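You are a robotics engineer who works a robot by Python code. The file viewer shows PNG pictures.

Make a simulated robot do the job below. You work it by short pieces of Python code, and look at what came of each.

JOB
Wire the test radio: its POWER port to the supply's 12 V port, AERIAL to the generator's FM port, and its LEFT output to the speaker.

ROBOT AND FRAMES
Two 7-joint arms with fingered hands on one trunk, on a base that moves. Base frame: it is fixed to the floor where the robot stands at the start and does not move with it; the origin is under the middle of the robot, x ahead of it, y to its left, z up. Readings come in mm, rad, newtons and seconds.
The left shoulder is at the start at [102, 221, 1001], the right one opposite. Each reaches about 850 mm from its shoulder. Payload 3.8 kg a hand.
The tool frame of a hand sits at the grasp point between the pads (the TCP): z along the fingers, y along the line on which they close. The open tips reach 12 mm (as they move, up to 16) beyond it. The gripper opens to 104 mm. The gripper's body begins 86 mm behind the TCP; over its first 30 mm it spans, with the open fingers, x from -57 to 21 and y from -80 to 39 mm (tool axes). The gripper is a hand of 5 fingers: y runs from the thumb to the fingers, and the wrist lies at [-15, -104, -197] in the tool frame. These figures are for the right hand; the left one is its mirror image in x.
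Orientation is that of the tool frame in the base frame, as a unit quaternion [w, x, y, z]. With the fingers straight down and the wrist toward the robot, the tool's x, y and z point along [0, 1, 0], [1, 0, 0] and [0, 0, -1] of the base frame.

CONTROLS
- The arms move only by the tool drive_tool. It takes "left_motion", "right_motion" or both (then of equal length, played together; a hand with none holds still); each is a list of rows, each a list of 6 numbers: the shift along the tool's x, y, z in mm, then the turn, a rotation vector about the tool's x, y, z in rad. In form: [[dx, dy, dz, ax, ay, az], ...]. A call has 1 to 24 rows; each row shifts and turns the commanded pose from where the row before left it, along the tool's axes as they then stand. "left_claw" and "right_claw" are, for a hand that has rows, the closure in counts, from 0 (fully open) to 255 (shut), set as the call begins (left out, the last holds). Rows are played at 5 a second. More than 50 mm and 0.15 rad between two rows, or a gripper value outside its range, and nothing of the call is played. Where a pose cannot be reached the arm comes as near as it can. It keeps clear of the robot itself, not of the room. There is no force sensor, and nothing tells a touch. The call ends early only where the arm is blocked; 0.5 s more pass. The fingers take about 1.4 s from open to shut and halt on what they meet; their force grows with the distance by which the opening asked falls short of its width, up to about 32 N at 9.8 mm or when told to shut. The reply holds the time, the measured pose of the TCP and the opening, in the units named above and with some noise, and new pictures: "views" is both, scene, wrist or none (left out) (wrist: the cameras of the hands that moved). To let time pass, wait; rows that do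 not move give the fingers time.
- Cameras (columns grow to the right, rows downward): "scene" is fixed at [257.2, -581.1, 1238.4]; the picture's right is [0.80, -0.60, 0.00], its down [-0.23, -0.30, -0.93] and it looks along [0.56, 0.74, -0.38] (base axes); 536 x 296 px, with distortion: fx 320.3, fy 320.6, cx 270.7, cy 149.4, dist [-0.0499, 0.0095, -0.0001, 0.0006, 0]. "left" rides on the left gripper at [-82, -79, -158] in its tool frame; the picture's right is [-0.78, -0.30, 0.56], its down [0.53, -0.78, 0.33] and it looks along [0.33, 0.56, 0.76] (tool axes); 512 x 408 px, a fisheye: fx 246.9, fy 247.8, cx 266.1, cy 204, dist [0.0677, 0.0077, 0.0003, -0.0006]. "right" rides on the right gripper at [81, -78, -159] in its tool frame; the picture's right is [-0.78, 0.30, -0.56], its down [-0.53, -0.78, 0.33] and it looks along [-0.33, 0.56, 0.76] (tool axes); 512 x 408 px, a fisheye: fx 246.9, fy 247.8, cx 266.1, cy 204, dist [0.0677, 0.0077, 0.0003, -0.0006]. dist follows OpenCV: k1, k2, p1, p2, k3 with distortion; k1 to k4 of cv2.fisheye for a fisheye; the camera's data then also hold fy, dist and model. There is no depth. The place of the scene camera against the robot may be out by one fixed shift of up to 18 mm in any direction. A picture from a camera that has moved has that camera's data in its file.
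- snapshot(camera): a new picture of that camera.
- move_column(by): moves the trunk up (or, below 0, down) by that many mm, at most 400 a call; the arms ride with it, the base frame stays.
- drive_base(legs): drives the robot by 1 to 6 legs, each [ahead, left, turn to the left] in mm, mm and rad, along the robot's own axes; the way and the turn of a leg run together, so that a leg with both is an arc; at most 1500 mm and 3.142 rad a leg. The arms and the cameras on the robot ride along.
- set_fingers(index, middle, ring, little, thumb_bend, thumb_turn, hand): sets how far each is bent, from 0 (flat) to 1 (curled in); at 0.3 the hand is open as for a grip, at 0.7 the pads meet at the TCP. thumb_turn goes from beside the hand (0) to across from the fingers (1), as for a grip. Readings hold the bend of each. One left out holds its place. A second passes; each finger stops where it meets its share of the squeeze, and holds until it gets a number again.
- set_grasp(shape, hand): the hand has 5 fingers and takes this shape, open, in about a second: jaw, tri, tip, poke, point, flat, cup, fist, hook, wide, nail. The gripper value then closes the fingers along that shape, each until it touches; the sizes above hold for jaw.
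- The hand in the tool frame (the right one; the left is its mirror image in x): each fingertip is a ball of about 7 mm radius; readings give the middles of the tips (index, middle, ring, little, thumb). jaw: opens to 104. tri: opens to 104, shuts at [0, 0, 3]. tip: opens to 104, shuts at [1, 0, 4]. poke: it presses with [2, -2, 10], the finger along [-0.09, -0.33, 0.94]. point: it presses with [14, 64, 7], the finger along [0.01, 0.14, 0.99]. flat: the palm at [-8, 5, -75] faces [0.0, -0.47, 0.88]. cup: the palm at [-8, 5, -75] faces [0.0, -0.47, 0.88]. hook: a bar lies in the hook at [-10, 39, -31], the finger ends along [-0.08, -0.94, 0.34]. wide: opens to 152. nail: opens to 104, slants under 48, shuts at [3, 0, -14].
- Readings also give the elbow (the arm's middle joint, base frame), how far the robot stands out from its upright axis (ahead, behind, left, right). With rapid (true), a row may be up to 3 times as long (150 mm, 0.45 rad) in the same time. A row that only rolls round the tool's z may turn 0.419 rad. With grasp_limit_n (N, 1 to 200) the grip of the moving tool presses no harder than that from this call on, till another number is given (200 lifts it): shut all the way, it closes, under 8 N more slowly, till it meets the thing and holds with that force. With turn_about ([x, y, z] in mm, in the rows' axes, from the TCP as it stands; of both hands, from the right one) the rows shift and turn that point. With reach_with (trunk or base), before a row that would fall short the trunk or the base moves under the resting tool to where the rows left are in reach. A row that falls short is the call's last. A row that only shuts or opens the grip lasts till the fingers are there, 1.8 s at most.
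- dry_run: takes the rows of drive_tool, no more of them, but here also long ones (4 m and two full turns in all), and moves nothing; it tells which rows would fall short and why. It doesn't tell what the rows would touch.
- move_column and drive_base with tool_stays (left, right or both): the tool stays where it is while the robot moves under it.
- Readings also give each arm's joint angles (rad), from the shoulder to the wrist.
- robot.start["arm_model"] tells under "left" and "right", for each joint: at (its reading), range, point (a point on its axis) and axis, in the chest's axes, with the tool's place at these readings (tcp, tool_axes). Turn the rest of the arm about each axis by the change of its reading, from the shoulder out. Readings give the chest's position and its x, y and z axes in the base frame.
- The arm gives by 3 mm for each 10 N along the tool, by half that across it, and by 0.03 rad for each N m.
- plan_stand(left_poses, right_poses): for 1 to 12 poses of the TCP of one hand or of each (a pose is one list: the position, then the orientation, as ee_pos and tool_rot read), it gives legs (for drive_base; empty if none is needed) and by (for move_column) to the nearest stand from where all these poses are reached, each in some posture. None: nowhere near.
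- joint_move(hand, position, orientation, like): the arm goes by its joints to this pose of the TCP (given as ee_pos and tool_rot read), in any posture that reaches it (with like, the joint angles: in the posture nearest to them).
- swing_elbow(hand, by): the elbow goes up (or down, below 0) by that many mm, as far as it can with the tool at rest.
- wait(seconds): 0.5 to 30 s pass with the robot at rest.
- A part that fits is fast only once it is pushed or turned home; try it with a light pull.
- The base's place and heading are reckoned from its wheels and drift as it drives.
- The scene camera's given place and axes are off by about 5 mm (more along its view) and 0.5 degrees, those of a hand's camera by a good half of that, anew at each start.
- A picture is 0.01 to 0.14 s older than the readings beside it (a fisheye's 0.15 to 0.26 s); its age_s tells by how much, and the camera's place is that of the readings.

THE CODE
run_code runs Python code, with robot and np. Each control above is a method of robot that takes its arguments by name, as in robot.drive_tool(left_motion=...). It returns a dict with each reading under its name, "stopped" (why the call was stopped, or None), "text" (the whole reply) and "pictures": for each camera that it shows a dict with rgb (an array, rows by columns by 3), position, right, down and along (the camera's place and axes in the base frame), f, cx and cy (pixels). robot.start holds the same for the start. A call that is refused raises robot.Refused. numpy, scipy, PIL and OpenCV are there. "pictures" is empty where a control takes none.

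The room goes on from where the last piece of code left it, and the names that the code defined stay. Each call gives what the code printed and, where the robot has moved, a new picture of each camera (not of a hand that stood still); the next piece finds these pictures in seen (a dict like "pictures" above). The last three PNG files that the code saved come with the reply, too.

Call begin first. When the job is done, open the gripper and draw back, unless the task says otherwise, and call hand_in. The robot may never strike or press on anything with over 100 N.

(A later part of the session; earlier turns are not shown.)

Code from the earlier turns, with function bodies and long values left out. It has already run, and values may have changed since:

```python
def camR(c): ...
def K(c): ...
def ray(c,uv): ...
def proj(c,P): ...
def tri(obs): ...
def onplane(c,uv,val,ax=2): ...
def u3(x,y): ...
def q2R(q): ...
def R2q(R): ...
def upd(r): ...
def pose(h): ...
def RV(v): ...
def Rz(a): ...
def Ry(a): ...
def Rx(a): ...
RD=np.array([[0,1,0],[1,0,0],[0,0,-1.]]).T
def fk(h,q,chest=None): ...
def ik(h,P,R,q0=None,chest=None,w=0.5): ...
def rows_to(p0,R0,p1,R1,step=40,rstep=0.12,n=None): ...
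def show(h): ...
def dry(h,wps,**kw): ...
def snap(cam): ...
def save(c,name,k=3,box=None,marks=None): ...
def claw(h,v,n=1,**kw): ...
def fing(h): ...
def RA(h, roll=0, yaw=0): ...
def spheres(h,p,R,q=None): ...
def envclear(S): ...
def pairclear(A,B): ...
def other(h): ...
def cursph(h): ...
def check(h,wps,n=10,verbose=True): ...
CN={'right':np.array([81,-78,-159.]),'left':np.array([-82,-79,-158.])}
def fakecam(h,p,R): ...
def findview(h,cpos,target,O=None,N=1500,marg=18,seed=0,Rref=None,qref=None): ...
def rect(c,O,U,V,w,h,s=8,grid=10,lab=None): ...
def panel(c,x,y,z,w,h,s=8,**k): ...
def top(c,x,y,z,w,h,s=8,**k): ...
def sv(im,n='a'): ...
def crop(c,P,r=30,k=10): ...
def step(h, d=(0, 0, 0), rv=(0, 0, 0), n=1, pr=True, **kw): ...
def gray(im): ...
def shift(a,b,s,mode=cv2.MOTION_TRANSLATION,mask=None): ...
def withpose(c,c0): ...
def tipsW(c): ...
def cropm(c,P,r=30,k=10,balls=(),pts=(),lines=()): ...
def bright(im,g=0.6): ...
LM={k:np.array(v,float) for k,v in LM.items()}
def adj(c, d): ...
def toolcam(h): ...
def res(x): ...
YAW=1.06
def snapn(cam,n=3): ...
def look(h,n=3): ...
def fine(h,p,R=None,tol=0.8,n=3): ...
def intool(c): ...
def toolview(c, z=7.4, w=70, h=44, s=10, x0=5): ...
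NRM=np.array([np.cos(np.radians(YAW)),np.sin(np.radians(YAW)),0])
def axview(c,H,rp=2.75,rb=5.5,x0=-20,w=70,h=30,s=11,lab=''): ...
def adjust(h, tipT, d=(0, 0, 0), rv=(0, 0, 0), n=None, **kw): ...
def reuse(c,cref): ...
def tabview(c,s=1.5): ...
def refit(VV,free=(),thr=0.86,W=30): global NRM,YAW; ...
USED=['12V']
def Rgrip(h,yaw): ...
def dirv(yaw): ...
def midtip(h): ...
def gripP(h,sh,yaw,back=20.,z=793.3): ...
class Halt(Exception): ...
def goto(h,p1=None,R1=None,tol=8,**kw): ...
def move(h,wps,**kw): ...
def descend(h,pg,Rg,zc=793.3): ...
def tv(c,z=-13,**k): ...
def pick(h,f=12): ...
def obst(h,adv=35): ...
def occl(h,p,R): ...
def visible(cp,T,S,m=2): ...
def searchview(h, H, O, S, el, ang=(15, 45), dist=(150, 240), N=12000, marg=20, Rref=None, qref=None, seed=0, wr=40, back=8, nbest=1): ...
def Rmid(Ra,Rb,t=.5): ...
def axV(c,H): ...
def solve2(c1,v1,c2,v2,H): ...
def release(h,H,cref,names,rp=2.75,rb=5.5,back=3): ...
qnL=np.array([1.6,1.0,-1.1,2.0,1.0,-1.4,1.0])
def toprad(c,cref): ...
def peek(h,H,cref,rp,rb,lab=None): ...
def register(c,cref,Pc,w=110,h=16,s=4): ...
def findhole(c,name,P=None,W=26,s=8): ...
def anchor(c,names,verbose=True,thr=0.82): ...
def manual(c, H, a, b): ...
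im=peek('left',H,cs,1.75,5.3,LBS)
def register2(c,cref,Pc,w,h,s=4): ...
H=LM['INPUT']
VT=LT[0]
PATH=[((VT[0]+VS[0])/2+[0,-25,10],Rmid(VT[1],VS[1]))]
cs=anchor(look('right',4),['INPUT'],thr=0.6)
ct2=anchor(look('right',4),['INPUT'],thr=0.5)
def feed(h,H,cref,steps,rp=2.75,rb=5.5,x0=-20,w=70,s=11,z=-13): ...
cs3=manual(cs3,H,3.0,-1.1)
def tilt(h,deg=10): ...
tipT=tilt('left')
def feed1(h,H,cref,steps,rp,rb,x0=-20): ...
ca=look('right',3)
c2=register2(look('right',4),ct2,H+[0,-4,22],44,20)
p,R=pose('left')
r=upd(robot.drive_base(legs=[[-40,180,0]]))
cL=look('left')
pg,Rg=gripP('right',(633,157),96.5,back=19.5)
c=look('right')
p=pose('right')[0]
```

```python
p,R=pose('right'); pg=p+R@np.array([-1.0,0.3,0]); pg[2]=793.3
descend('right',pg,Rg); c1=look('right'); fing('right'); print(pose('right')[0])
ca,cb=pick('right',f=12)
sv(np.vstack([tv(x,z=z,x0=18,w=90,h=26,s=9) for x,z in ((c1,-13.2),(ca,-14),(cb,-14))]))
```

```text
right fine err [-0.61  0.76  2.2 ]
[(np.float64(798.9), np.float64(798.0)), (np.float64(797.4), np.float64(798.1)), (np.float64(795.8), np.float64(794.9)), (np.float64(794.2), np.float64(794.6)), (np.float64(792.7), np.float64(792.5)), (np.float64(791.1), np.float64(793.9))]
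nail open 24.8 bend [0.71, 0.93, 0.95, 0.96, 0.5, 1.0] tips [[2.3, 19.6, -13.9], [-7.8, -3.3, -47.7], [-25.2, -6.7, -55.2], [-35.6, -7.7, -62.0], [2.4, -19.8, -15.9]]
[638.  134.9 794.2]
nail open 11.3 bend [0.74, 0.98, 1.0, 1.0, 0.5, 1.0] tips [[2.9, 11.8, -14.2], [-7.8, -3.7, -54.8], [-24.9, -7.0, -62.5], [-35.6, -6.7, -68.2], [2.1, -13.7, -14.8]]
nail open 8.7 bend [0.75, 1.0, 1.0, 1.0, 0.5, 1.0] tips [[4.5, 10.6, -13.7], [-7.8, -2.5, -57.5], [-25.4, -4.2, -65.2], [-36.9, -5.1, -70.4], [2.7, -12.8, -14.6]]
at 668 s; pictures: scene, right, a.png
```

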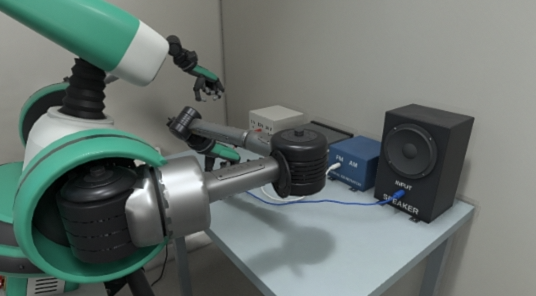

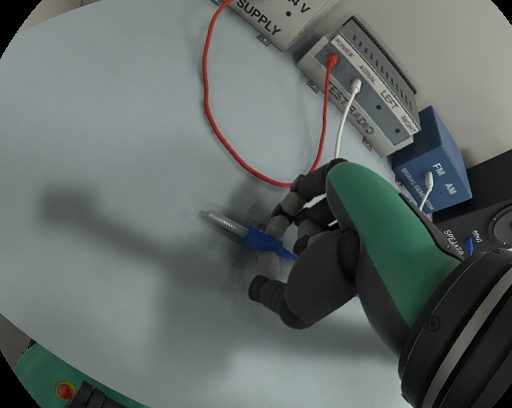

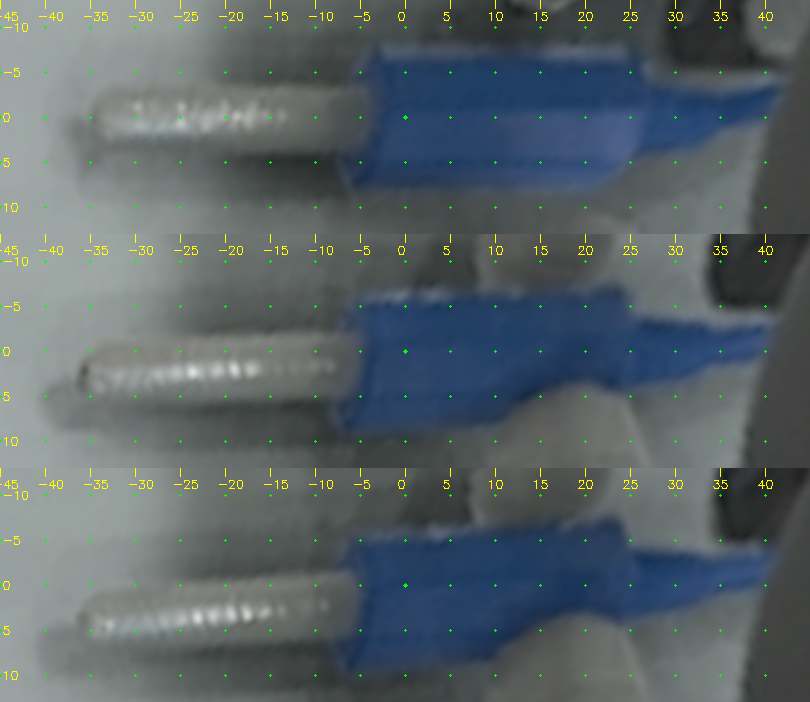

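```python
step('right',(5,-20,30),n=5,pr=False)
move('right',[([690,60,870],RD)],step=15,me=3)
r=upd(robot.drive_base(legs=[[42,55,0]],tool_stays='right')); print(r['robot x, y, heading'],r['stopped'])
V5=[look('left'),look('right')]
move('left',[([800,330,890],Ry(-22)@RD)]); V5.append(look('left'))
refit(V5,thr=0.85)
H=LM['LEFT']; tipT=np.array([54,-3,-14.]); RI=RA('right',55,YAW)
p=H-28*NRM-RI@tipT
move('left',[([800,400,930],RD)])
move('right',[([745,60,875],Rmid(RD,RI)),([780,85,865],RI),(p,RI)],step=15,rstep=0.08,me=3)
c=look('right'); fing('right'); show('right'); sv(tv(c,z=-14,x0=18,w=90,h=26,s=9))
O=obst('right',60); p,R=pose('right'); S=occl('right',p+25*NRM,R)
LS=searchview('left',H,O,S,(18,40),ang=(25,55),dist=(170,270),qref=qnL,Rref=Ry(-20)@RD,wr=100,N=20000,nbest=4,marg=20,back=20)
LT=searchview('left',H,O,S,(72,110),ang=(18,35),qref=qnL,back=15,nbest=4)
```

```text
right to [690.  60. 870.] env 15 other 188 ikerr 0.0 q [ 1.99  0.43 -1.46  2.07 -2.07  1.68 -1.57]
[249.7, 96.8, -0.021] None
left to [800. 330. 890.] env 56 other 78 ikerr 0.0 q [ 1.83  1.47 -1.39  2.42  0.74 -1.12  1.16]
[(0, '5V'), (0, '24V'), (1, '24V'), (1, 'LEFT'), (1, 'RIGHT'), (2, '5V'), (2, '24V'), (2, 'LEFT'), (2, 'RIGHT')]
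shift [-0.91 -2.48 -0.05 -0.17] res 0.2362793028992769
0.4987993945550019 {'5V': array([894.4 , 360.31, 850.18]), '12V': array([894.78, 313.25, 850.1 ]), '24V': array([895.1 , 266.23, 850.07]), 'POWER': array([895.79, 183.69, 849.92]), 'AERIAL': array([896.29, 136.66, 849.79]), 'LEFT': array([896.69,  89.65, 849.69]), 'RIGHT': array([897.17,  42.62, 849.56]), 'FM': array([897.78, -53.49, 849.65]), 'AM': array([ 898.2 , -100.49,  849.66]), 'INPUT': array([ 899.46, -246.66,  849.6 ])}
left to [800. 400. 930.] env 55 other 86 ikerr 0.0 q [ 1.93  1.39 -1.23  2.04  1.34 -1.39  0.67]
right to [745.  60. 875.] env 51 other 149 ikerr 0.0 q [ 1.87  0.62 -1.28  1.96 -1.74  1.74 -1.07]
right to [780.  85. 865.] env 33 other 204 ikerr 0.0 q [ 1.71  0.62 -1.18  1.77 -1.52  1.6  -0.47]
right to [814.61  98.69 839.2 ] env 7 other 259 ikerr 0.0 q [ 1.7   0.53 -1.22  1.61 -1.57  1.56 -0.55]
nail open 8.7 bend [0.75, 1.0, 1.0, 1.0, 0.5, 1.0] tips [[4.5, 10.6, -13.7], [-7.8, -2.5, -57.5], [-25.4, -4.2, -65.2], [-36.5, -5.9, -70.9], [2.7, -12.8, -14.6]]
right pos [813.4  98.6 838.9] x [1.   0.01 0.  ] y [ 0.01 -0.58 -0.81] z [-0.01  0.81 -0.58] open 8.7 
   q [1.682, 0.529, -1.206, 1.625, -1.583, 1.571, -0.545] elbow [607.4, -260.1, 958.7] t 685.3
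view 702 cam [753.89 180.25 889.69] el,ang [23.54 54.8 ] D 174 tcp [943.01 181.39 936.15] z [ 0.93 -0.03 -0.37] rot 64 q [ 1.32  0.92 -1.08  1.99 -0.28 -0.53  0.81]
view 702 cam [779.48 189.23 930.29] el,ang [38.7  42.07] D 174 tcp [974.07 195.44 925.49] z [ 0.79  0.22 -0.57] rot 67 q [ 1.77  0.84 -1.37  1.82  0.53 -0.75  0.11]
view 702 cam [754.45 196.58 913.13] el,ang [30.39 48.42] D 189 tcp [947.62 183.83 934.36] z [ 0.86 -0.16 -0.48] rot 59 q [ 1.3   0.93 -1.    1.94  0.05 -0.39  0.66]
view 702 cam [757.87 180.29 889.41] el,ang [23.39 54.06] D 170 tcp [941.22 150.2  947.79] z [ 0.93 -0.17 -0.31] rot 72 q [ 1.2   0.83 -0.91  1.93 -0.14 -0.3   0.52]
view 778 cam [ 796.85  119.6  1012.29] el,ang [79.27 31.03] D 193 tcp [803.72 213.95 842.05] z [-0.24 -0.06 -0.97] rot 24 q [ 1.69  0.72 -1.17  1.88  1.09 -1.83  1.36]
view 778 cam [ 800.16  123.92 1009.27] el,ang [77.6 30.5] D 190 tcp [812.58 220.28 840.48] z [-0.11 -0.08 -0.99] rot 29 q [ 1.67  0.73 -1.18  1.94  0.96 -1.86  1.54]
view 778 cam [ 807.75  123.25 1013.76] el,ang [78.17 27.87] D 190 tcp [792.83 218.81 844.72] z [-0.33 -0.06 -0.94] rot 30 q [ 1.71  0.7  -1.17  1.83  1.17 -1.91  1.39]
view 778 cam [ 811.02  130.07 1018.22] el,ang [76.28 26.19] D 193 tcp [782.66 216.68 846.11] z [-0.45 -0.09 -0.89] rot 32 q [ 1.71  0.7  -1.15  1.77  1.3  -1.89  1.28]
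at 685 s; pictures: scene, right, left, a.png
```

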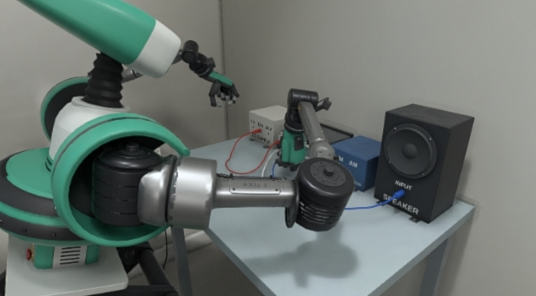

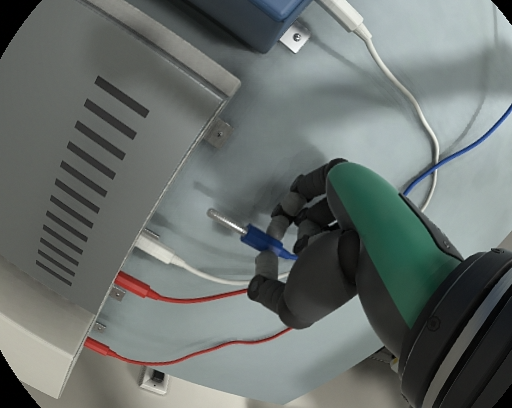

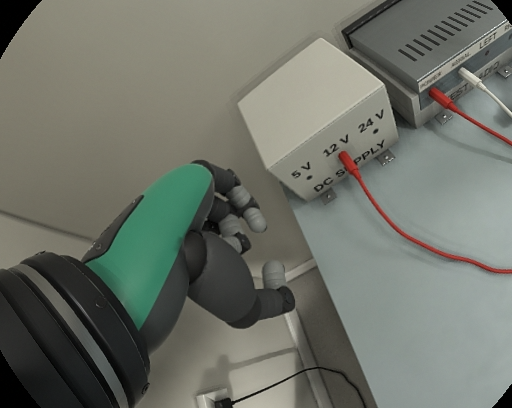

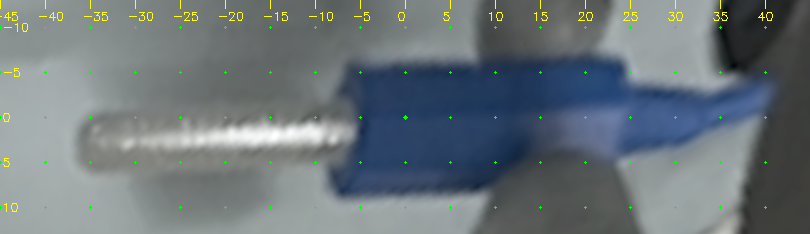

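```python
VS=LS[2]; VT=LT[3]
PATH=[(VT[0]+[0,50,80],VT[1]),(np.array([860,260,975.]),Rmid(RD,VS[1],0.45)),(VS[0]+[-5,20,30],VS[1])]
move('left',PATH[1:]+[VS])
cs=anchor(look('left',4),['LEFT','RIGHT']); show('left')
move('left',PATH[::-1]+[VT])
ct=anchor(look('left',4),['LEFT','RIGHT'])
sv(np.hstack([axview(c,H,3.2,6.5,x0=-42,w=96,h=30,s=8) for c in (cs,ct)]))
```

```text
left to [860. 260. 975.] env 57 other 162 ikerr 0.0 q [ 1.94  1.15 -1.29  2.17  0.9  -1.1   0.78]
left to [942.62 203.83 964.36] env 38 other 117 ikerr 0.0 q [ 1.57  1.06 -1.23  1.97  0.03 -0.37  0.87]
left to [947.62 183.83 934.36] env 22 other 88 ikerr 0.0 q [ 1.47  0.98 -1.19  1.94 -0.1  -0.39  0.92]
anchor ['LEFT', 'RIGHT'] [-1.2   0.06  0.48  0.1   0.05  0.16] res 0.09
left pos [948.3 182.1 932.9] x [0.42 0.76 0.49] y [ 0.29 -0.63  0.73] z [ 0.86 -0.16 -0.48] open 25.3 
   q [1.471, 0.977, -1.199, 1.937, -0.126, -0.394, 0.939] elbow [533.5, 536.9, 937.0] t 690.0
left to [942.62 203.83 964.36] env 24 other 89 ikerr 0.0 q [ 1.59  1.06 -1.25  1.97  0.02 -0.37  0.89]
left to [860. 260. 975.] env 40 other 126 ikerr 0.0 q [ 1.93  1.16 -1.27  2.17  0.9  -1.1   0.77]
left to [782.66 266.68 926.11] env 54 other 121 ikerr 0.0 q [ 2.01  0.83 -1.3   1.72  1.52 -1.9   1.18]
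left to [782.66 216.68 846.11] env 25 other 52 ikerr 0.0 q [ 1.89  0.75 -1.38  1.78  1.43 -1.77  1.31]
anchor ['LEFT', 'RIGHT'] [ 0.18  0.47  0.53 -0.04 -0.    0.  ] res 0.01
at 697 s; pictures: scene, left, a.png
```

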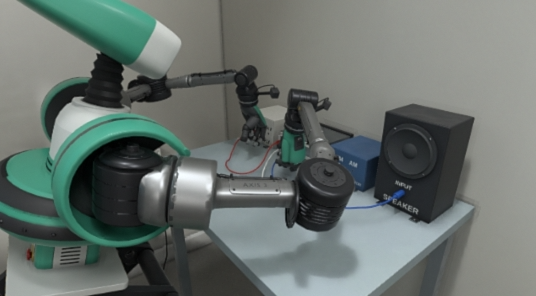

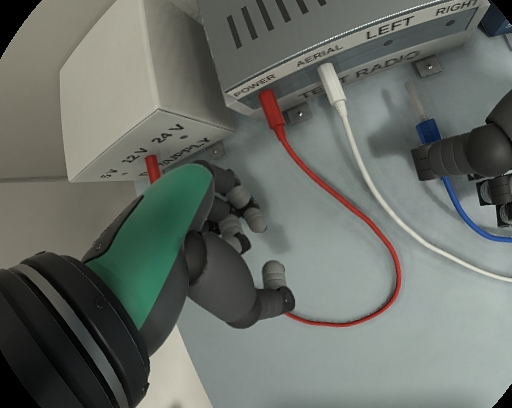

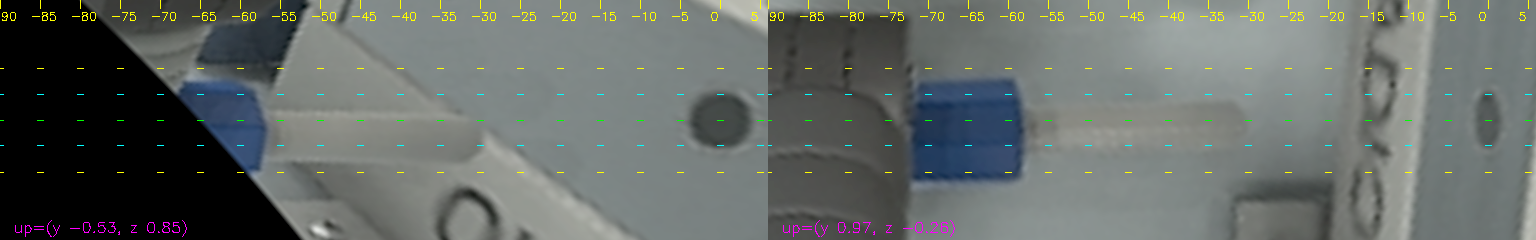

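```python
adjust('right',tipT,(25.5,1.6,3.8),(0,-0.3,-1.3))
ct2=register(look('left',4),ct,H+[0,0,18.5],60,18); co=snapn('right',2)
move('left',PATH+[VS])
cs2=register2(look('left',4),cs,H+[0,25,18.5],70,18); co2=snapn('right',2)
sv(np.vstack([np.hstack([axview(c,H,3.2,6.5,x0=-25) for c in (cs2,ct2)]),np.hstack([tv(x,z=-14,x0=22,w=70,h=20,s=11) for x in (co2,co)])]))
```

```text
right tip [892.54  90.59 852.88] open 8.6
reg [0.   0.09 0.1 ] 0.953
left to [782.66 266.68 926.11] env 26 other 55 ikerr 0.0 q [ 2.08  0.83 -1.38  1.72  1.56 -1.86  1.18]
left to [860. 260. 975.] env 54 other 118 ikerr 0.0 q [ 2.01  1.16 -1.37  2.17  0.91 -1.08  0.8 ]
left to [942.62 203.83 964.36] env 38 other 126 ikerr 0.0 q [ 1.62  1.06 -1.29  1.97 -0.02 -0.37  0.94]
left to [947.62 183.83 934.36] env 22 other 96 ikerr 0.0 q [ 1.51  0.99 -1.25  1.94 -0.15 -0.4   0.99]
reg2 [ 0.   -1.41  0.13]
at 706 s; pictures: scene, right, left, a.png
```

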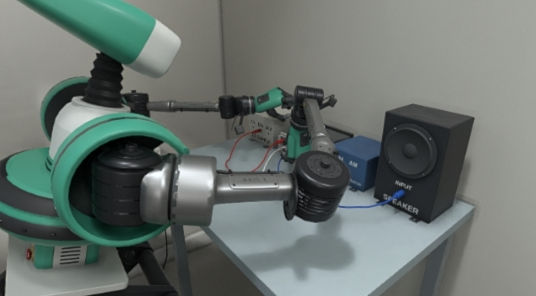

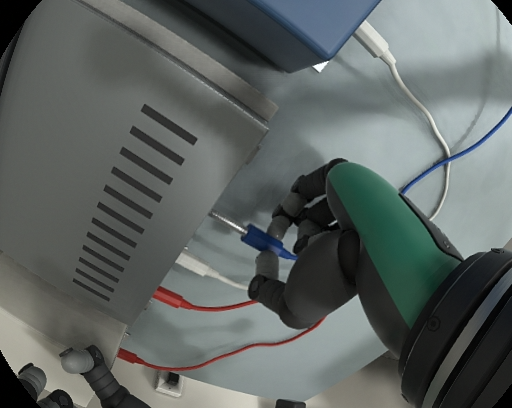

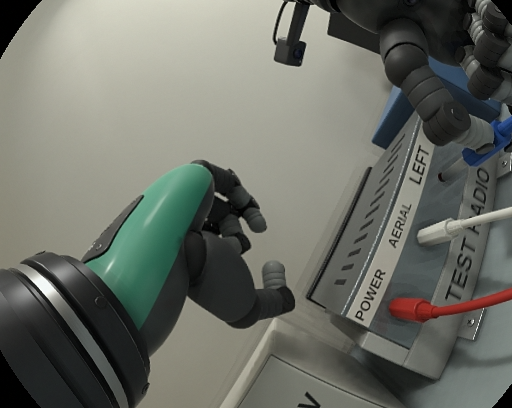

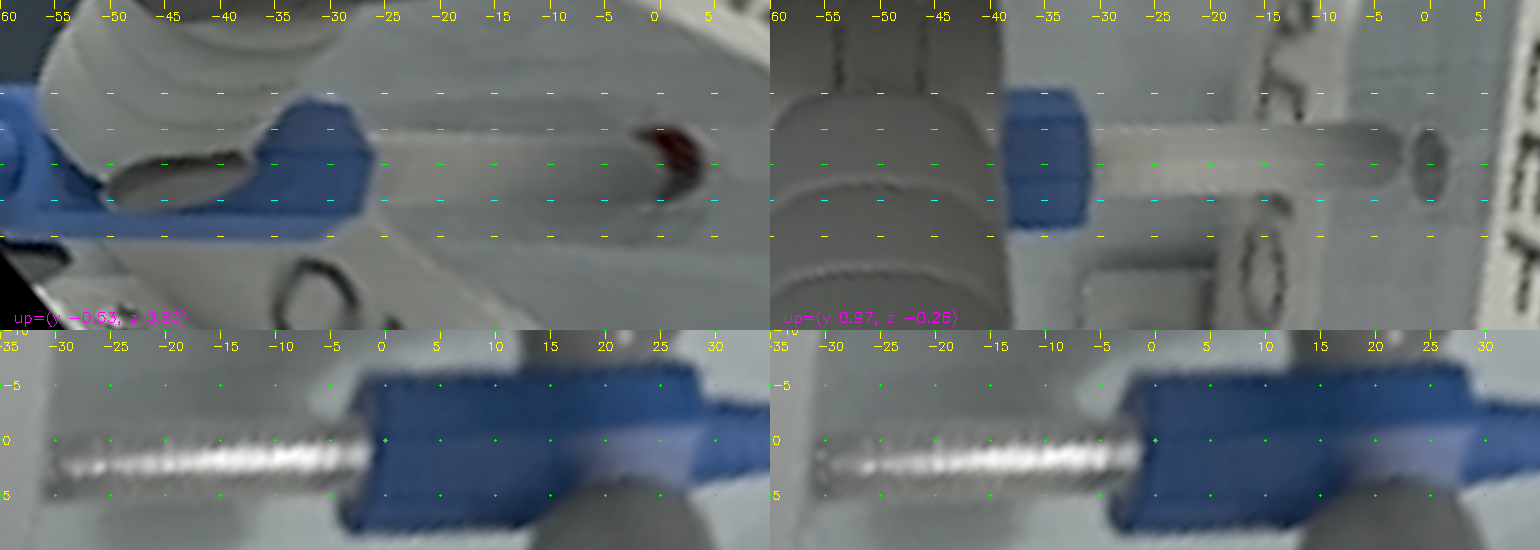

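```python
feed('right',H,cs2,[(1,-1.0,0.2),(2.5,0,0),(3,0,0)],3.2,6.5,x0=-30,w=80,s=10,z=-14)
```

```text
right tip [894.34  90.32 853.41] open 8.6
   tips [  3.8  11.  -14.1] [  3.2 -13.3 -15.5]
right tip [896.04  90.32 853.81] open 8.6
   tips [  3.8  11.  -14.1] [  3.2 -13.3 -15.5]
right tip [900.44  90.32 853.91] open 8.7
   tips [  3.8  11.  -14.1] [  3.2 -13.3 -15.5]
at 709 s; pictures: scene, right, a.png
```

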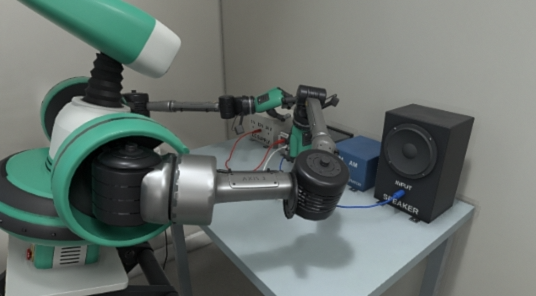

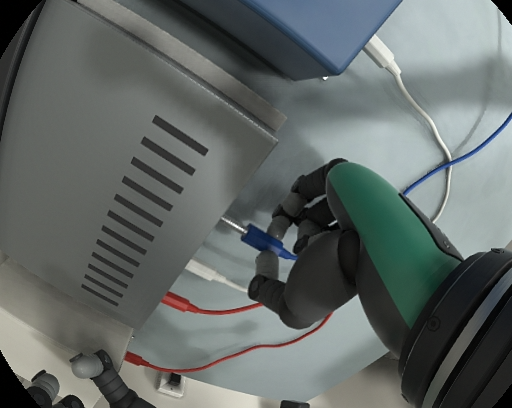

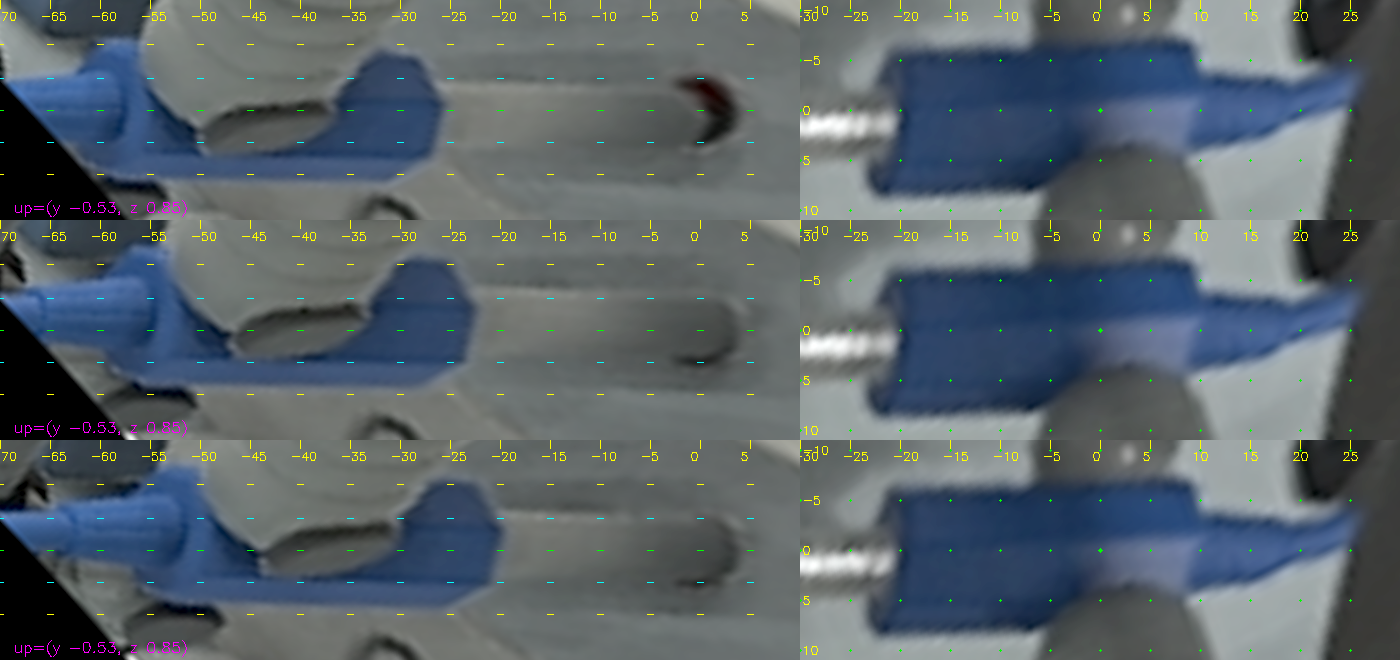

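```python
feed('right',H,cs2,[(4,0.3,-0.9),(5,0,0),(4,0,0)],3.2,6.5,x0=-25,w=80,s=10,z=-14)
```

```text
right tip [904.89  88.81 853.34] open 8.7
   tips [  4.7  10.5 -13.6] [  3.2 -13.3 -15.5]
right tip [908.39  89.9  852.83] open 8.7
   tips [  4.7  10.5 -13.6] [  3.2 -13.3 -15.5]
right tip [912.49  89.3  852.53] open 8.7
   tips [  4.7  10.5 -13.6] [  3.4 -12.7 -15. ]
at 712 s; pictures: scene, right, a.png
```

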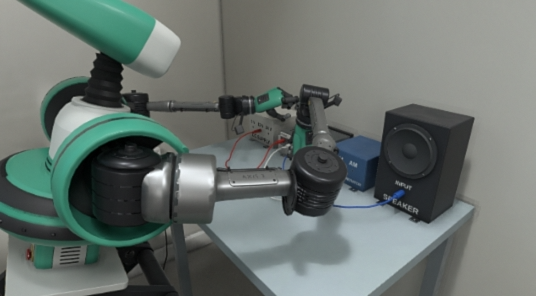

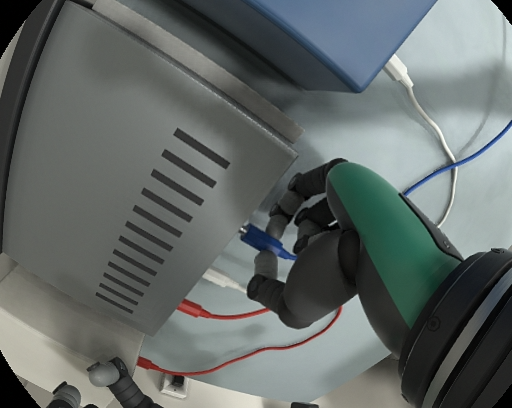

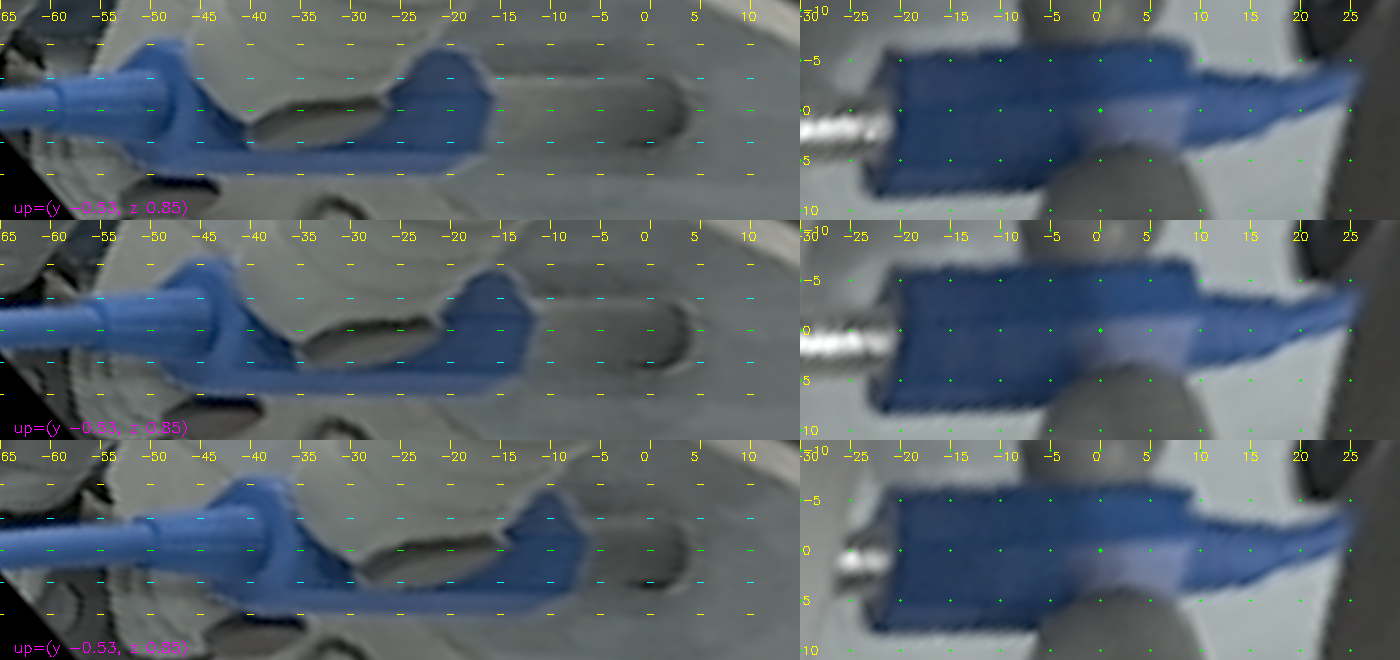

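```python
adjust('right',tipT,(0,-0.3,-0.6))
claw('right',255,3,grasp_limit_n=24); fing('right')
feed('right',H,cs2,[(4,0,0),(4,0,0),(4,0,0),(3,0,0),(3,0,0)],3.2,6.5,x0=-22,w=80,s=10,z=-14)
```

```text
right tip [912.53  89.54 852.68] open 8.6
nail open 8.1 bend [0.75, 1.0, 1.0, 1.0, 0.5, 1.0] tips [[3.8, 9.5, -14.0], [-7.8, -2.5, -57.5], [-25.4, -4.2, -65.2], [-36.8, -6.2, -70.2], [3.0, -12.3, -15.1]]
right tip [915.54  89.72 853.21] open 8.1
   tips [  3.8   9.5 -14. ] [  3.  -12.3 -15.1]
right tip [916.1   89.98 852.06] open 8.1
   tips [  3.8   9.5 -14. ] [  3.  -12.3 -15.1]
right tip [922.71  91.47 853.31] open 8.2
   tips [  3.8   9.5 -14. ] [  1.7 -12.1 -15.8]
right tip [924.31  90.07 851.61] open 8.2
   tips [  3.8   9.5 -14. ] [  1.7 -12.1 -15.8]
right tip [928.01  90.22 851.65] open 8.2
   tips [  3.8   9.5 -14. ] [  2.6 -12.3 -15.4]
at 718 s; pictures: scene, right, a.png
```

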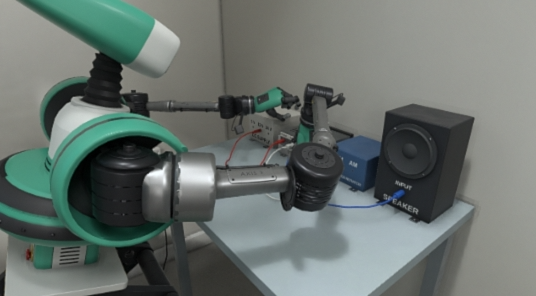

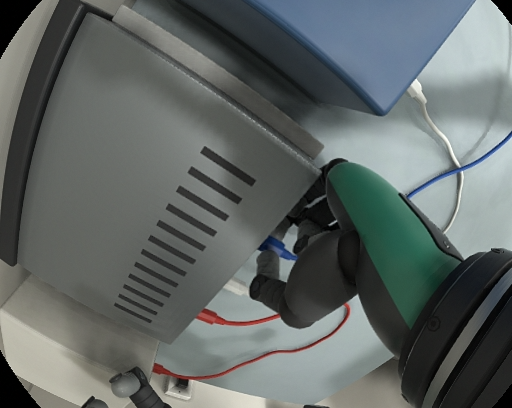

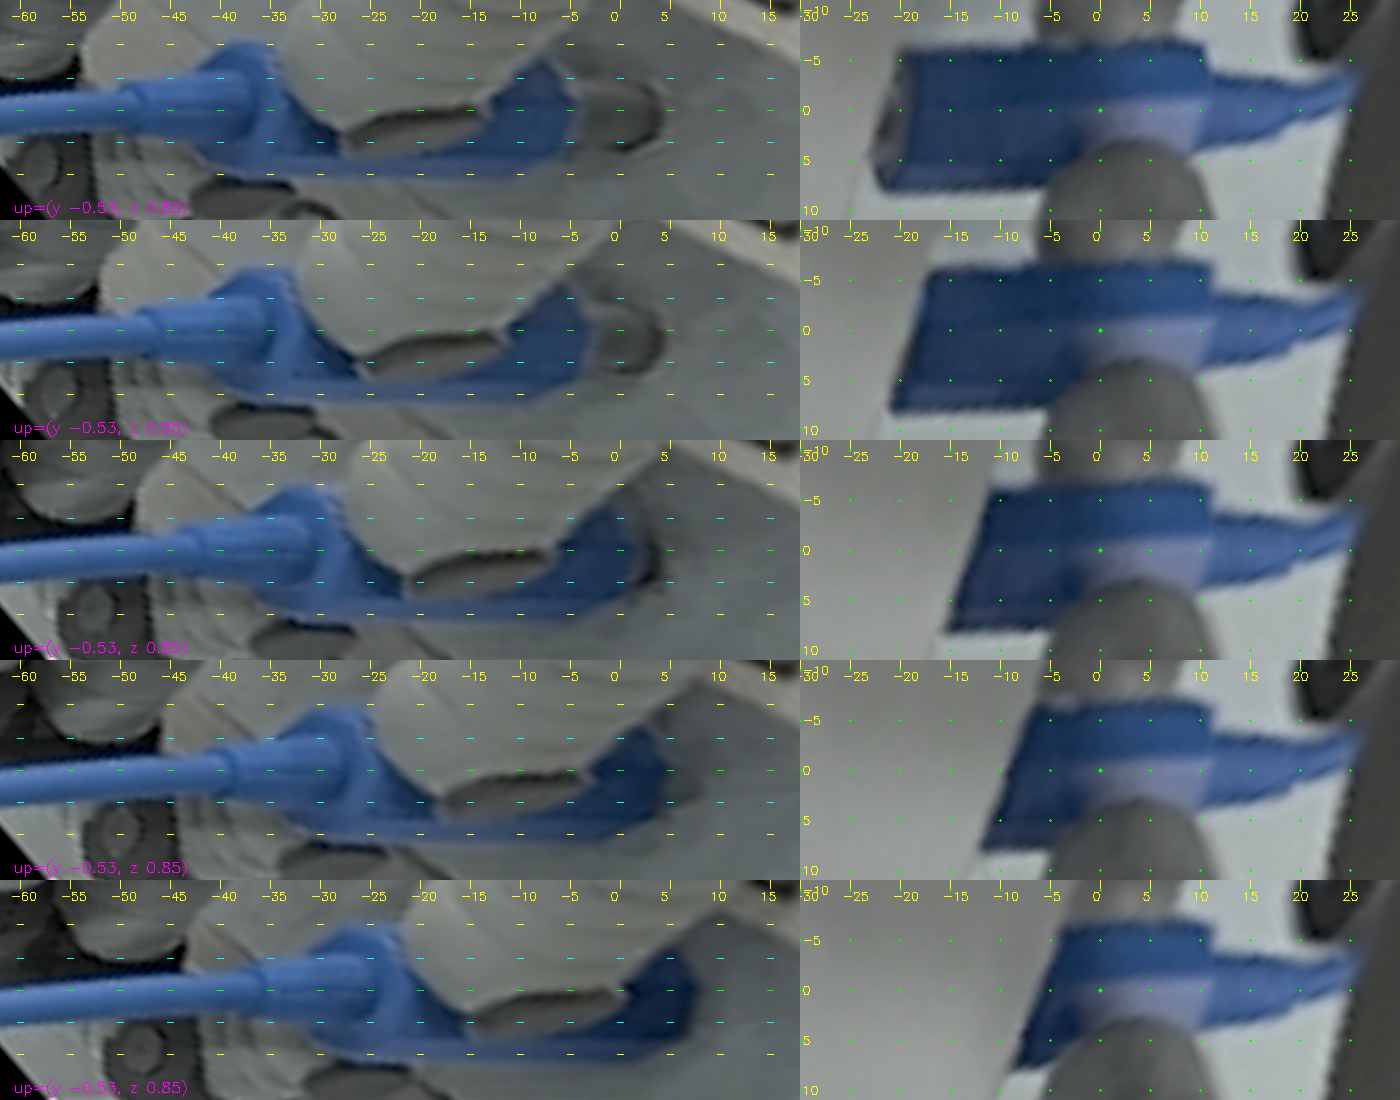

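```python
feed('right',H,cs2,[(2.5,0,0),(2,0,0)],3.2,6.5,x0=-22,w=80,s=10,z=-14)
```

```text
right tip [928.44  89.37 852.66] open 8.2
   tips [  2.2  10.7 -14.2] [  1.8 -12.  -14.9]
right tip [929.59  91.33 852.35] open 8.2
   tips [  4.6   9.9 -14.5] [ -0.5 -11.9 -15.5]
at 720 s; pictures: scene, right, a.png
```

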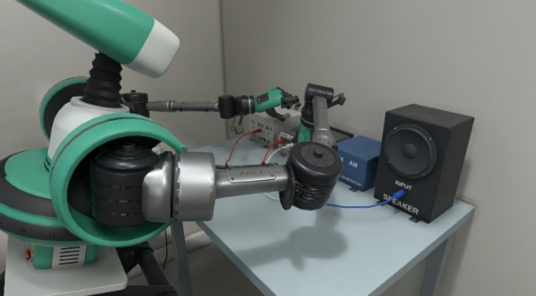

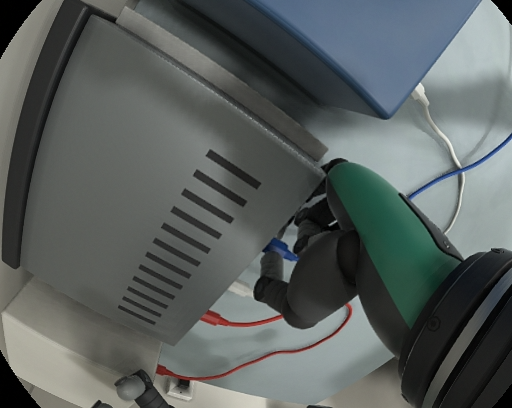

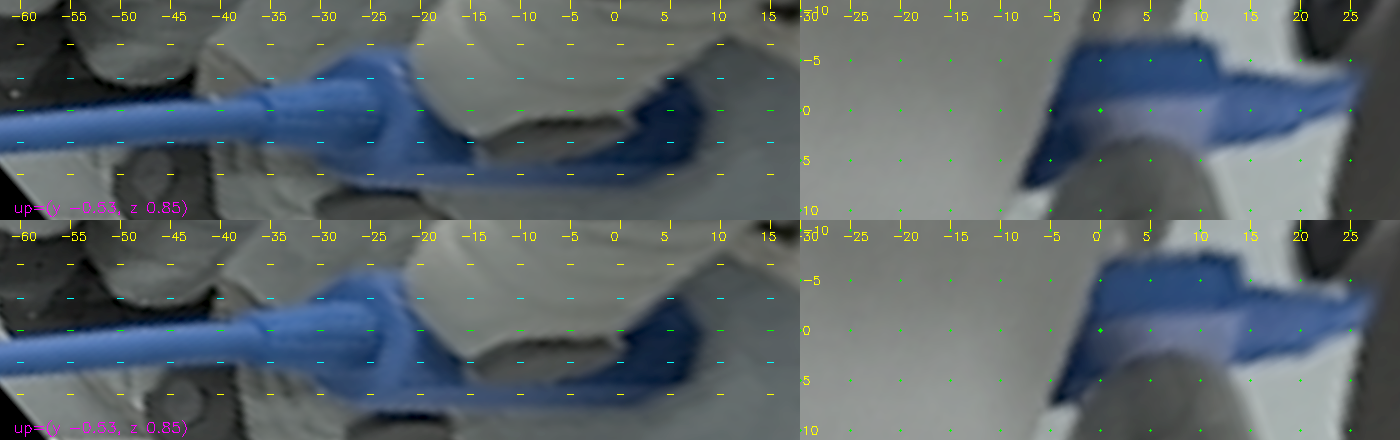

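```python
USED.append('LEFT')
c=release('right',H,cs2,['RIGHT'],3.2,6.5,back=5)
```

```text
right tip [930.1   90.02 852.6 ] open 7.5
right tip [927.    88.88 852.26] open 9.2
nail open 24.0 bend [0.71, 0.93, 0.95, 0.96, 0.5, 1.0] tips [[1.8, 20.1, -13.2], [-9.1, -3.7, -47.5], [-24.5, -6.7, -54.2], [-36.3, -8.5, -62.2], [1.3, -19.8, -15.2]]
anchor ['RIGHT'] [-0.33 -1.12 -0.11  0.05 -0.01 -0.05] res 0.01
at 728 s; pictures: scene, right, a.png
```

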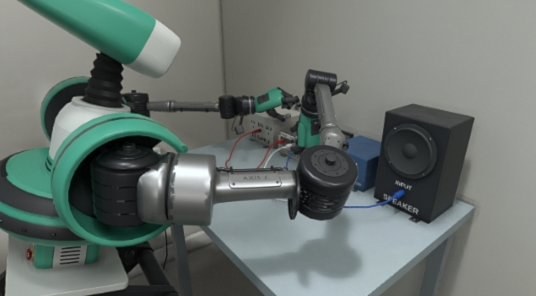

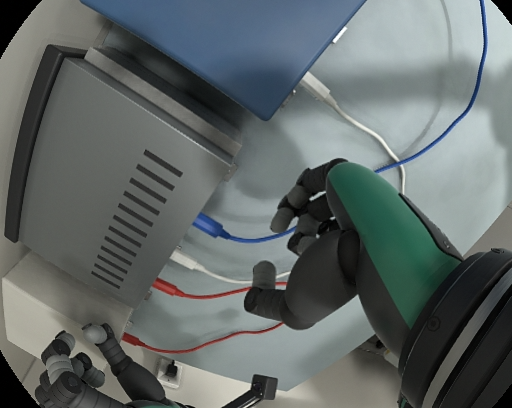

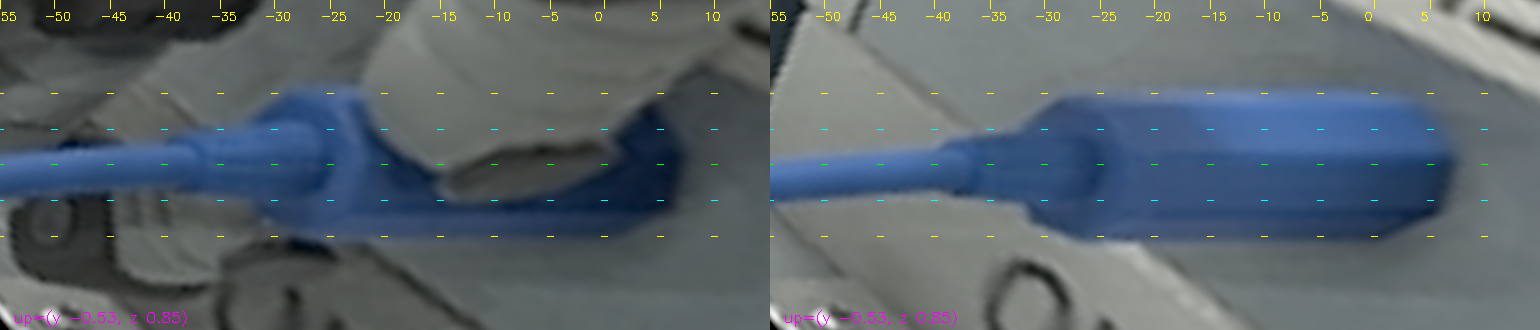

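```python
move('left',PATH[::-1][:2]+[([780,420,960],RD),([760,520,980],RD)])
Rv=RA('right',45,YAW); ims=[]
def graze(names,cy):
    cp=np.array([LM[names[0]][0]-9,cy,1055.]); p=cp-Rv@CN['right']
    move('right',[(p,Rv)]); c=look('right',5)
    for n in names: ims.append(axview(c,LM[n],2.75,5.5,x0=-16,w=50,h=22,s=10,lab=n))
    return c
g1=graze(['LEFT','AERIAL','POWER'],75)
g2=graze(['12V'],225)
g3=graze(['FM'],-85)
ims.append(ims[0]*0)
sv(np.vstack([np.hstack(ims[:3]),np.hstack(ims[3:6])]))
save(g1,'b',3,(60,120,330,390))
```

```text
left to [942.62 203.83 964.36] env 26 other 111 ikerr 0.0 q [ 1.64  1.06 -1.31  1.97 -0.04 -0.37  0.97]
left to [860. 260. 975.] env 40 other 137 ikerr 0.0 q [ 2.    1.16 -1.36  2.17  0.9  -1.08  0.8 ]
left to [780. 420. 960.] env 61 other 188 ikerr 0.0 q [ 2.08  1.45 -1.3   2.04  1.43 -1.44  0.62]
left to [760. 520. 980.] env 103 other 329 ikerr 0.0 q [ 2.11  1.61 -1.27  1.9   1.53 -1.45  0.31]
right to [806.2  131.57 887.42] env 34 other 320 ikerr 0.0 q [ 1.87  0.34 -1.25  1.5  -1.56  1.75 -0.44]
right to [804.29 281.57 887.42] env 62 other 180 ikerr 0.0 q [ 1.95 -0.15 -1.3   1.03 -1.61  1.69 -0.42]
right to [807.28 -28.43 887.42] env 61 other 206 ikerr 0.0 q [ 1.98  0.8  -1.4   1.68 -1.39  1.68 -0.68]
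at 738 s; pictures: scene, right, left, a.png, b.png
```

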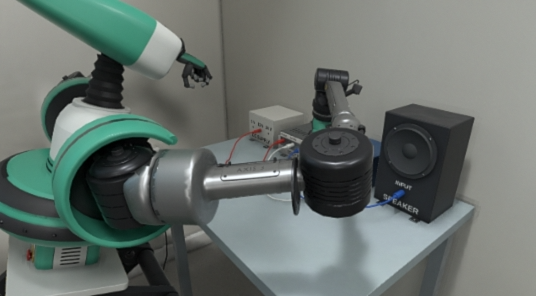

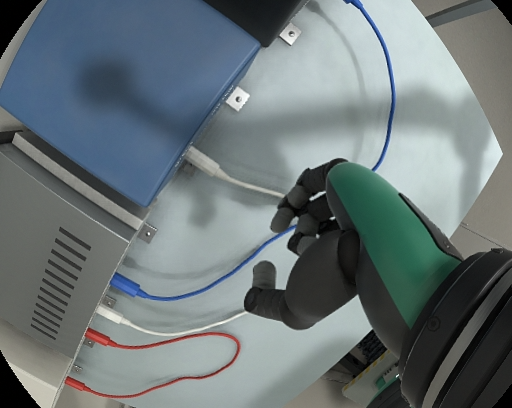

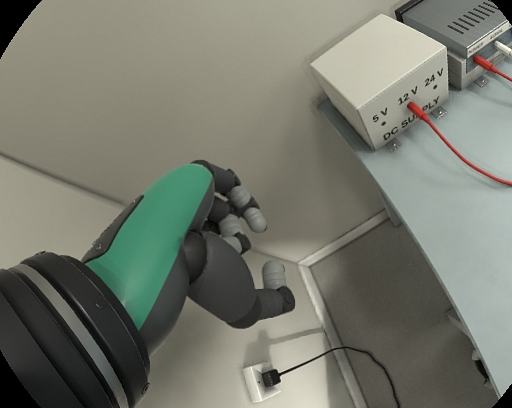

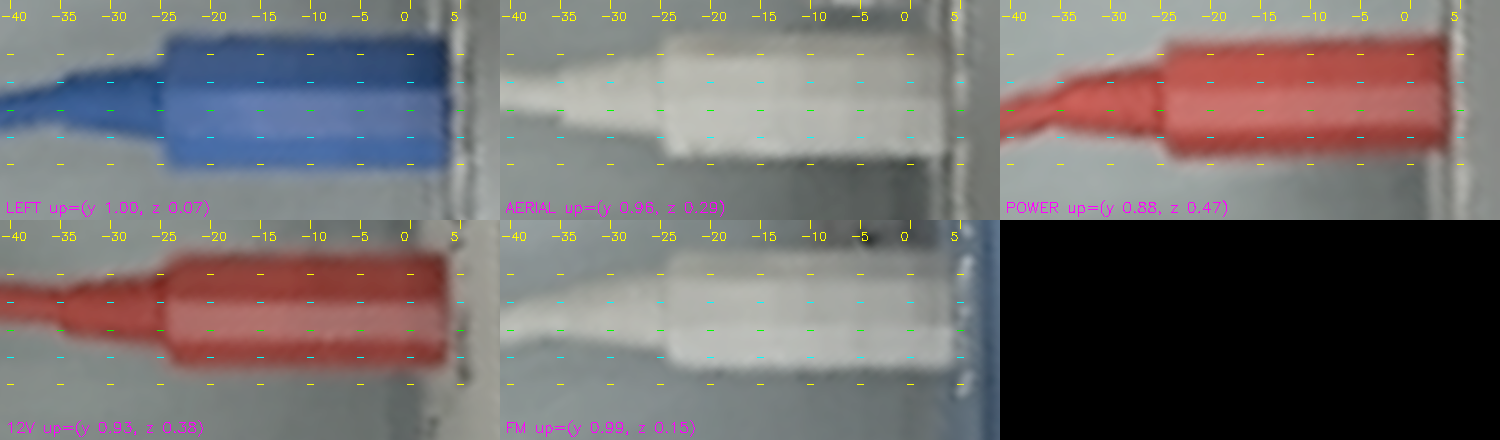

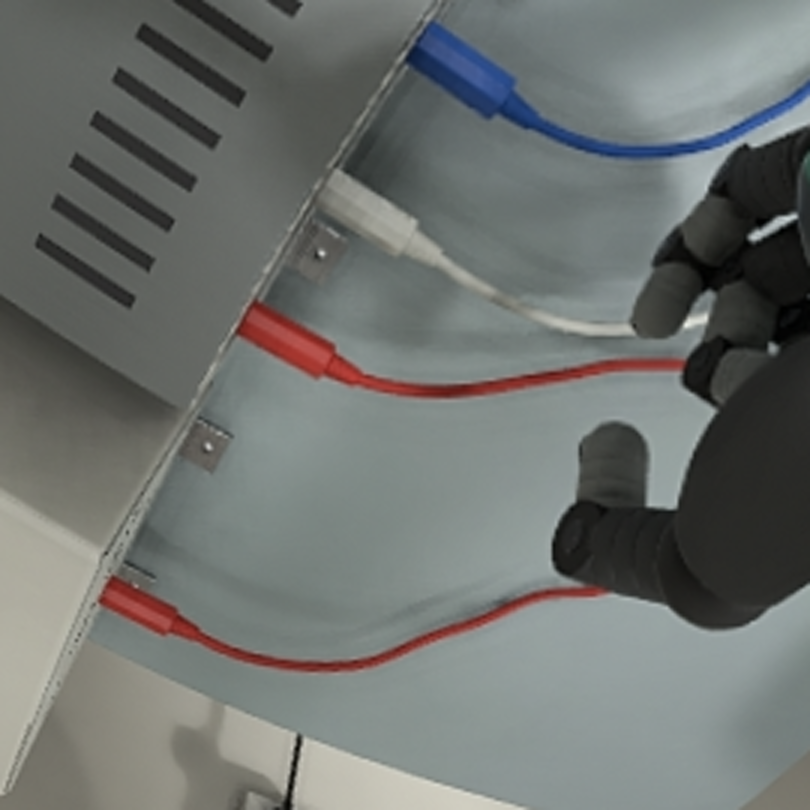

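```python
move('right',[([750,-40,930],RA('right',30,YAW)),([730,-150,930],RD),([790,-330,890],RD),([880,-400,860],RD)])
c=look('right',5); c=register2(c,ct2,LM['INPUT']+[0,-2,22],50,26) if False else c
im=axview(c,LM['INPUT'],3.2,6.5,x0=-16,w=60,h=34,s=10,lab='INPUT')
move('right',[([790,-400,930],RD),([700,-220,970],RD)])
for h in ('left','right'): upd(robot.set_grasp(shape='jaw',hand=h))
claw('left',0,3,grasp_limit_n=200); claw('right',0,3,grasp_limit_n=200)
move('left',[([720,430,980],RD)])
r=upd(robot.drive_base(legs=[[-170,0,0]])); print(r['robot x, y, heading'],r['stopped'])
upd(robot.wait(seconds=3)); show('left'); show('right')
sv(im); save(snapn('scene',4),'b',5,(200,90,490,250)); save(snapn('right',3),'c',3,(40,0,400,260))
```

```text
right to [750. -40. 930.] env 64 other 420 ikerr 0.0 q [ 2.21  0.77 -1.5   1.84 -1.34  1.9  -0.51]
right to [ 730. -150.  930.] env 110 other 424 ikerr 0.0 q [ 2.23  1.36 -1.47  2.31 -1.76  1.45 -2.2 ]
right to [ 790. -330.  890.] env 58 other 485 ikerr 0.0 q [ 2.13  1.55 -1.56  1.9  -1.7   1.19 -2.79]
right to [ 880. -400.  860.] env 33 other 658 ikerr 10.9 q [ 2.29  1.3  -1.9   1.42 -1.57  0.99 -3.  ]
NOT MOVED
Traceback (most recent call last):
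  File "code124", line 2, in <module>
    move('right',[([750,-40,930],RA('right',30,YAW)),([730,-150,930],RD),([790,-330,890],RD),([880,-400,860],RD)])
    ~~~~^^^^^^^^^^^^^^^^^^^^^^^^^^^^^^^^^^^^^^^^^^^^^^^^^^^^^^^^^^^^^^^^^^^^^^^^^^^^^^^^^^^^^^^^^^^^^^^^^^^^^^^^^^
  File "code51", line 12, in move
    if not _move(h,wps,**kw): raise Halt('not moved')
                              ^^^^^^^^^^^^^^^^^^^^^^^
Halt: not moved
at 738 s; pictures: none, as the robot has not moved
```

```python
move('right',[([750,-40,930],RA('right',30,YAW)),([730,-150,930],RD),([810,-300,900],Rz(-15)@RD)])
c=look('right',5); print(c['position'])
im=np.hstack([axview(c,LM['INPUT'],3.2,6.5,x0=-16,w=60,h=40,s=10,lab='INPUT'),bright(crop(c,LM['INPUT'],40,5),.7)])
move('right',[([760,-280,950],RD),([710,-200,975],RD)])
for h in ('left','right'): upd(robot.set_grasp(shape='jaw',hand=h))
claw('left',0,3,grasp_limit_n=200); claw('right',0,3,grasp_limit_n=200)
move('left',[([730,430,980],RD)])
r=upd(robot.drive_base(legs=[[-170,0,0]])); print(r['robot x, y, heading'],r['stopped'])
upd(robot.wait(seconds=3)); show('left'); show('right')
sv(im); save(snapn('scene',4),'b',5,(200,90,490,250)); save(snapn('right',3),'c',3,(40,0,400,260))
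```

```text
right to [750. -40. 930.] env 64 other 420 ikerr 0.0 q [ 2.21  0.77 -1.5   1.84 -1.34  1.9  -0.51]
right to [ 730. -150.  930.] env 110 other 424 ikerr 0.0 q [ 2.23  1.36 -1.47  2.31 -1.76  1.45 -2.2 ]
right to [ 810. -300.  900.] env 40 other 480 ikerr 0.0 q [ 2.14  1.42 -1.55  1.93 -1.89  1.32 -2.38]
[ 755.93 -205.34 1057.77]
right to [ 760. -280.  950.] env 46 other 595 ikerr 0.0 q [ 2.24  1.53 -1.49  2.04 -1.67  1.37 -2.65]
right to [ 710. -200.  975.] env 91 other 516 ikerr 0.0 q [ 2.31  1.49 -1.42  2.26 -1.62  1.52 -2.38]
left to [730. 430. 980.] env 149 other 423 ikerr 0.0 q [ 2.1   1.59 -1.21  2.16  1.52 -1.51  0.6 ]
[83.1, 95.9, -0.025] None
left pos [564.4 429.4 977.7] x [0.01 1.   0.  ] y [ 1.   -0.01  0.  ] z [ 0.  0. -1.] open 95.0 
   q [2.054, 1.58, -1.173, 2.162, 1.515, -1.503, 0.602] elbow [216.5, 608.2, 1018.7] t 756.6
right pos [ 542.4 -198.4  973.9] x [0.01 1.   0.  ] y [ 1.   -0.01 -0.  ] z [-0.  0. -1.] open 103.8 
   q [2.258, 1.478, -1.368, 2.257, -1.63, 1.52, -2.379] elbow [222.4, -414.5, 1033.5] t 756.6
at 758 s; pictures: scene, right, left, a.png, b.png, c.png
```

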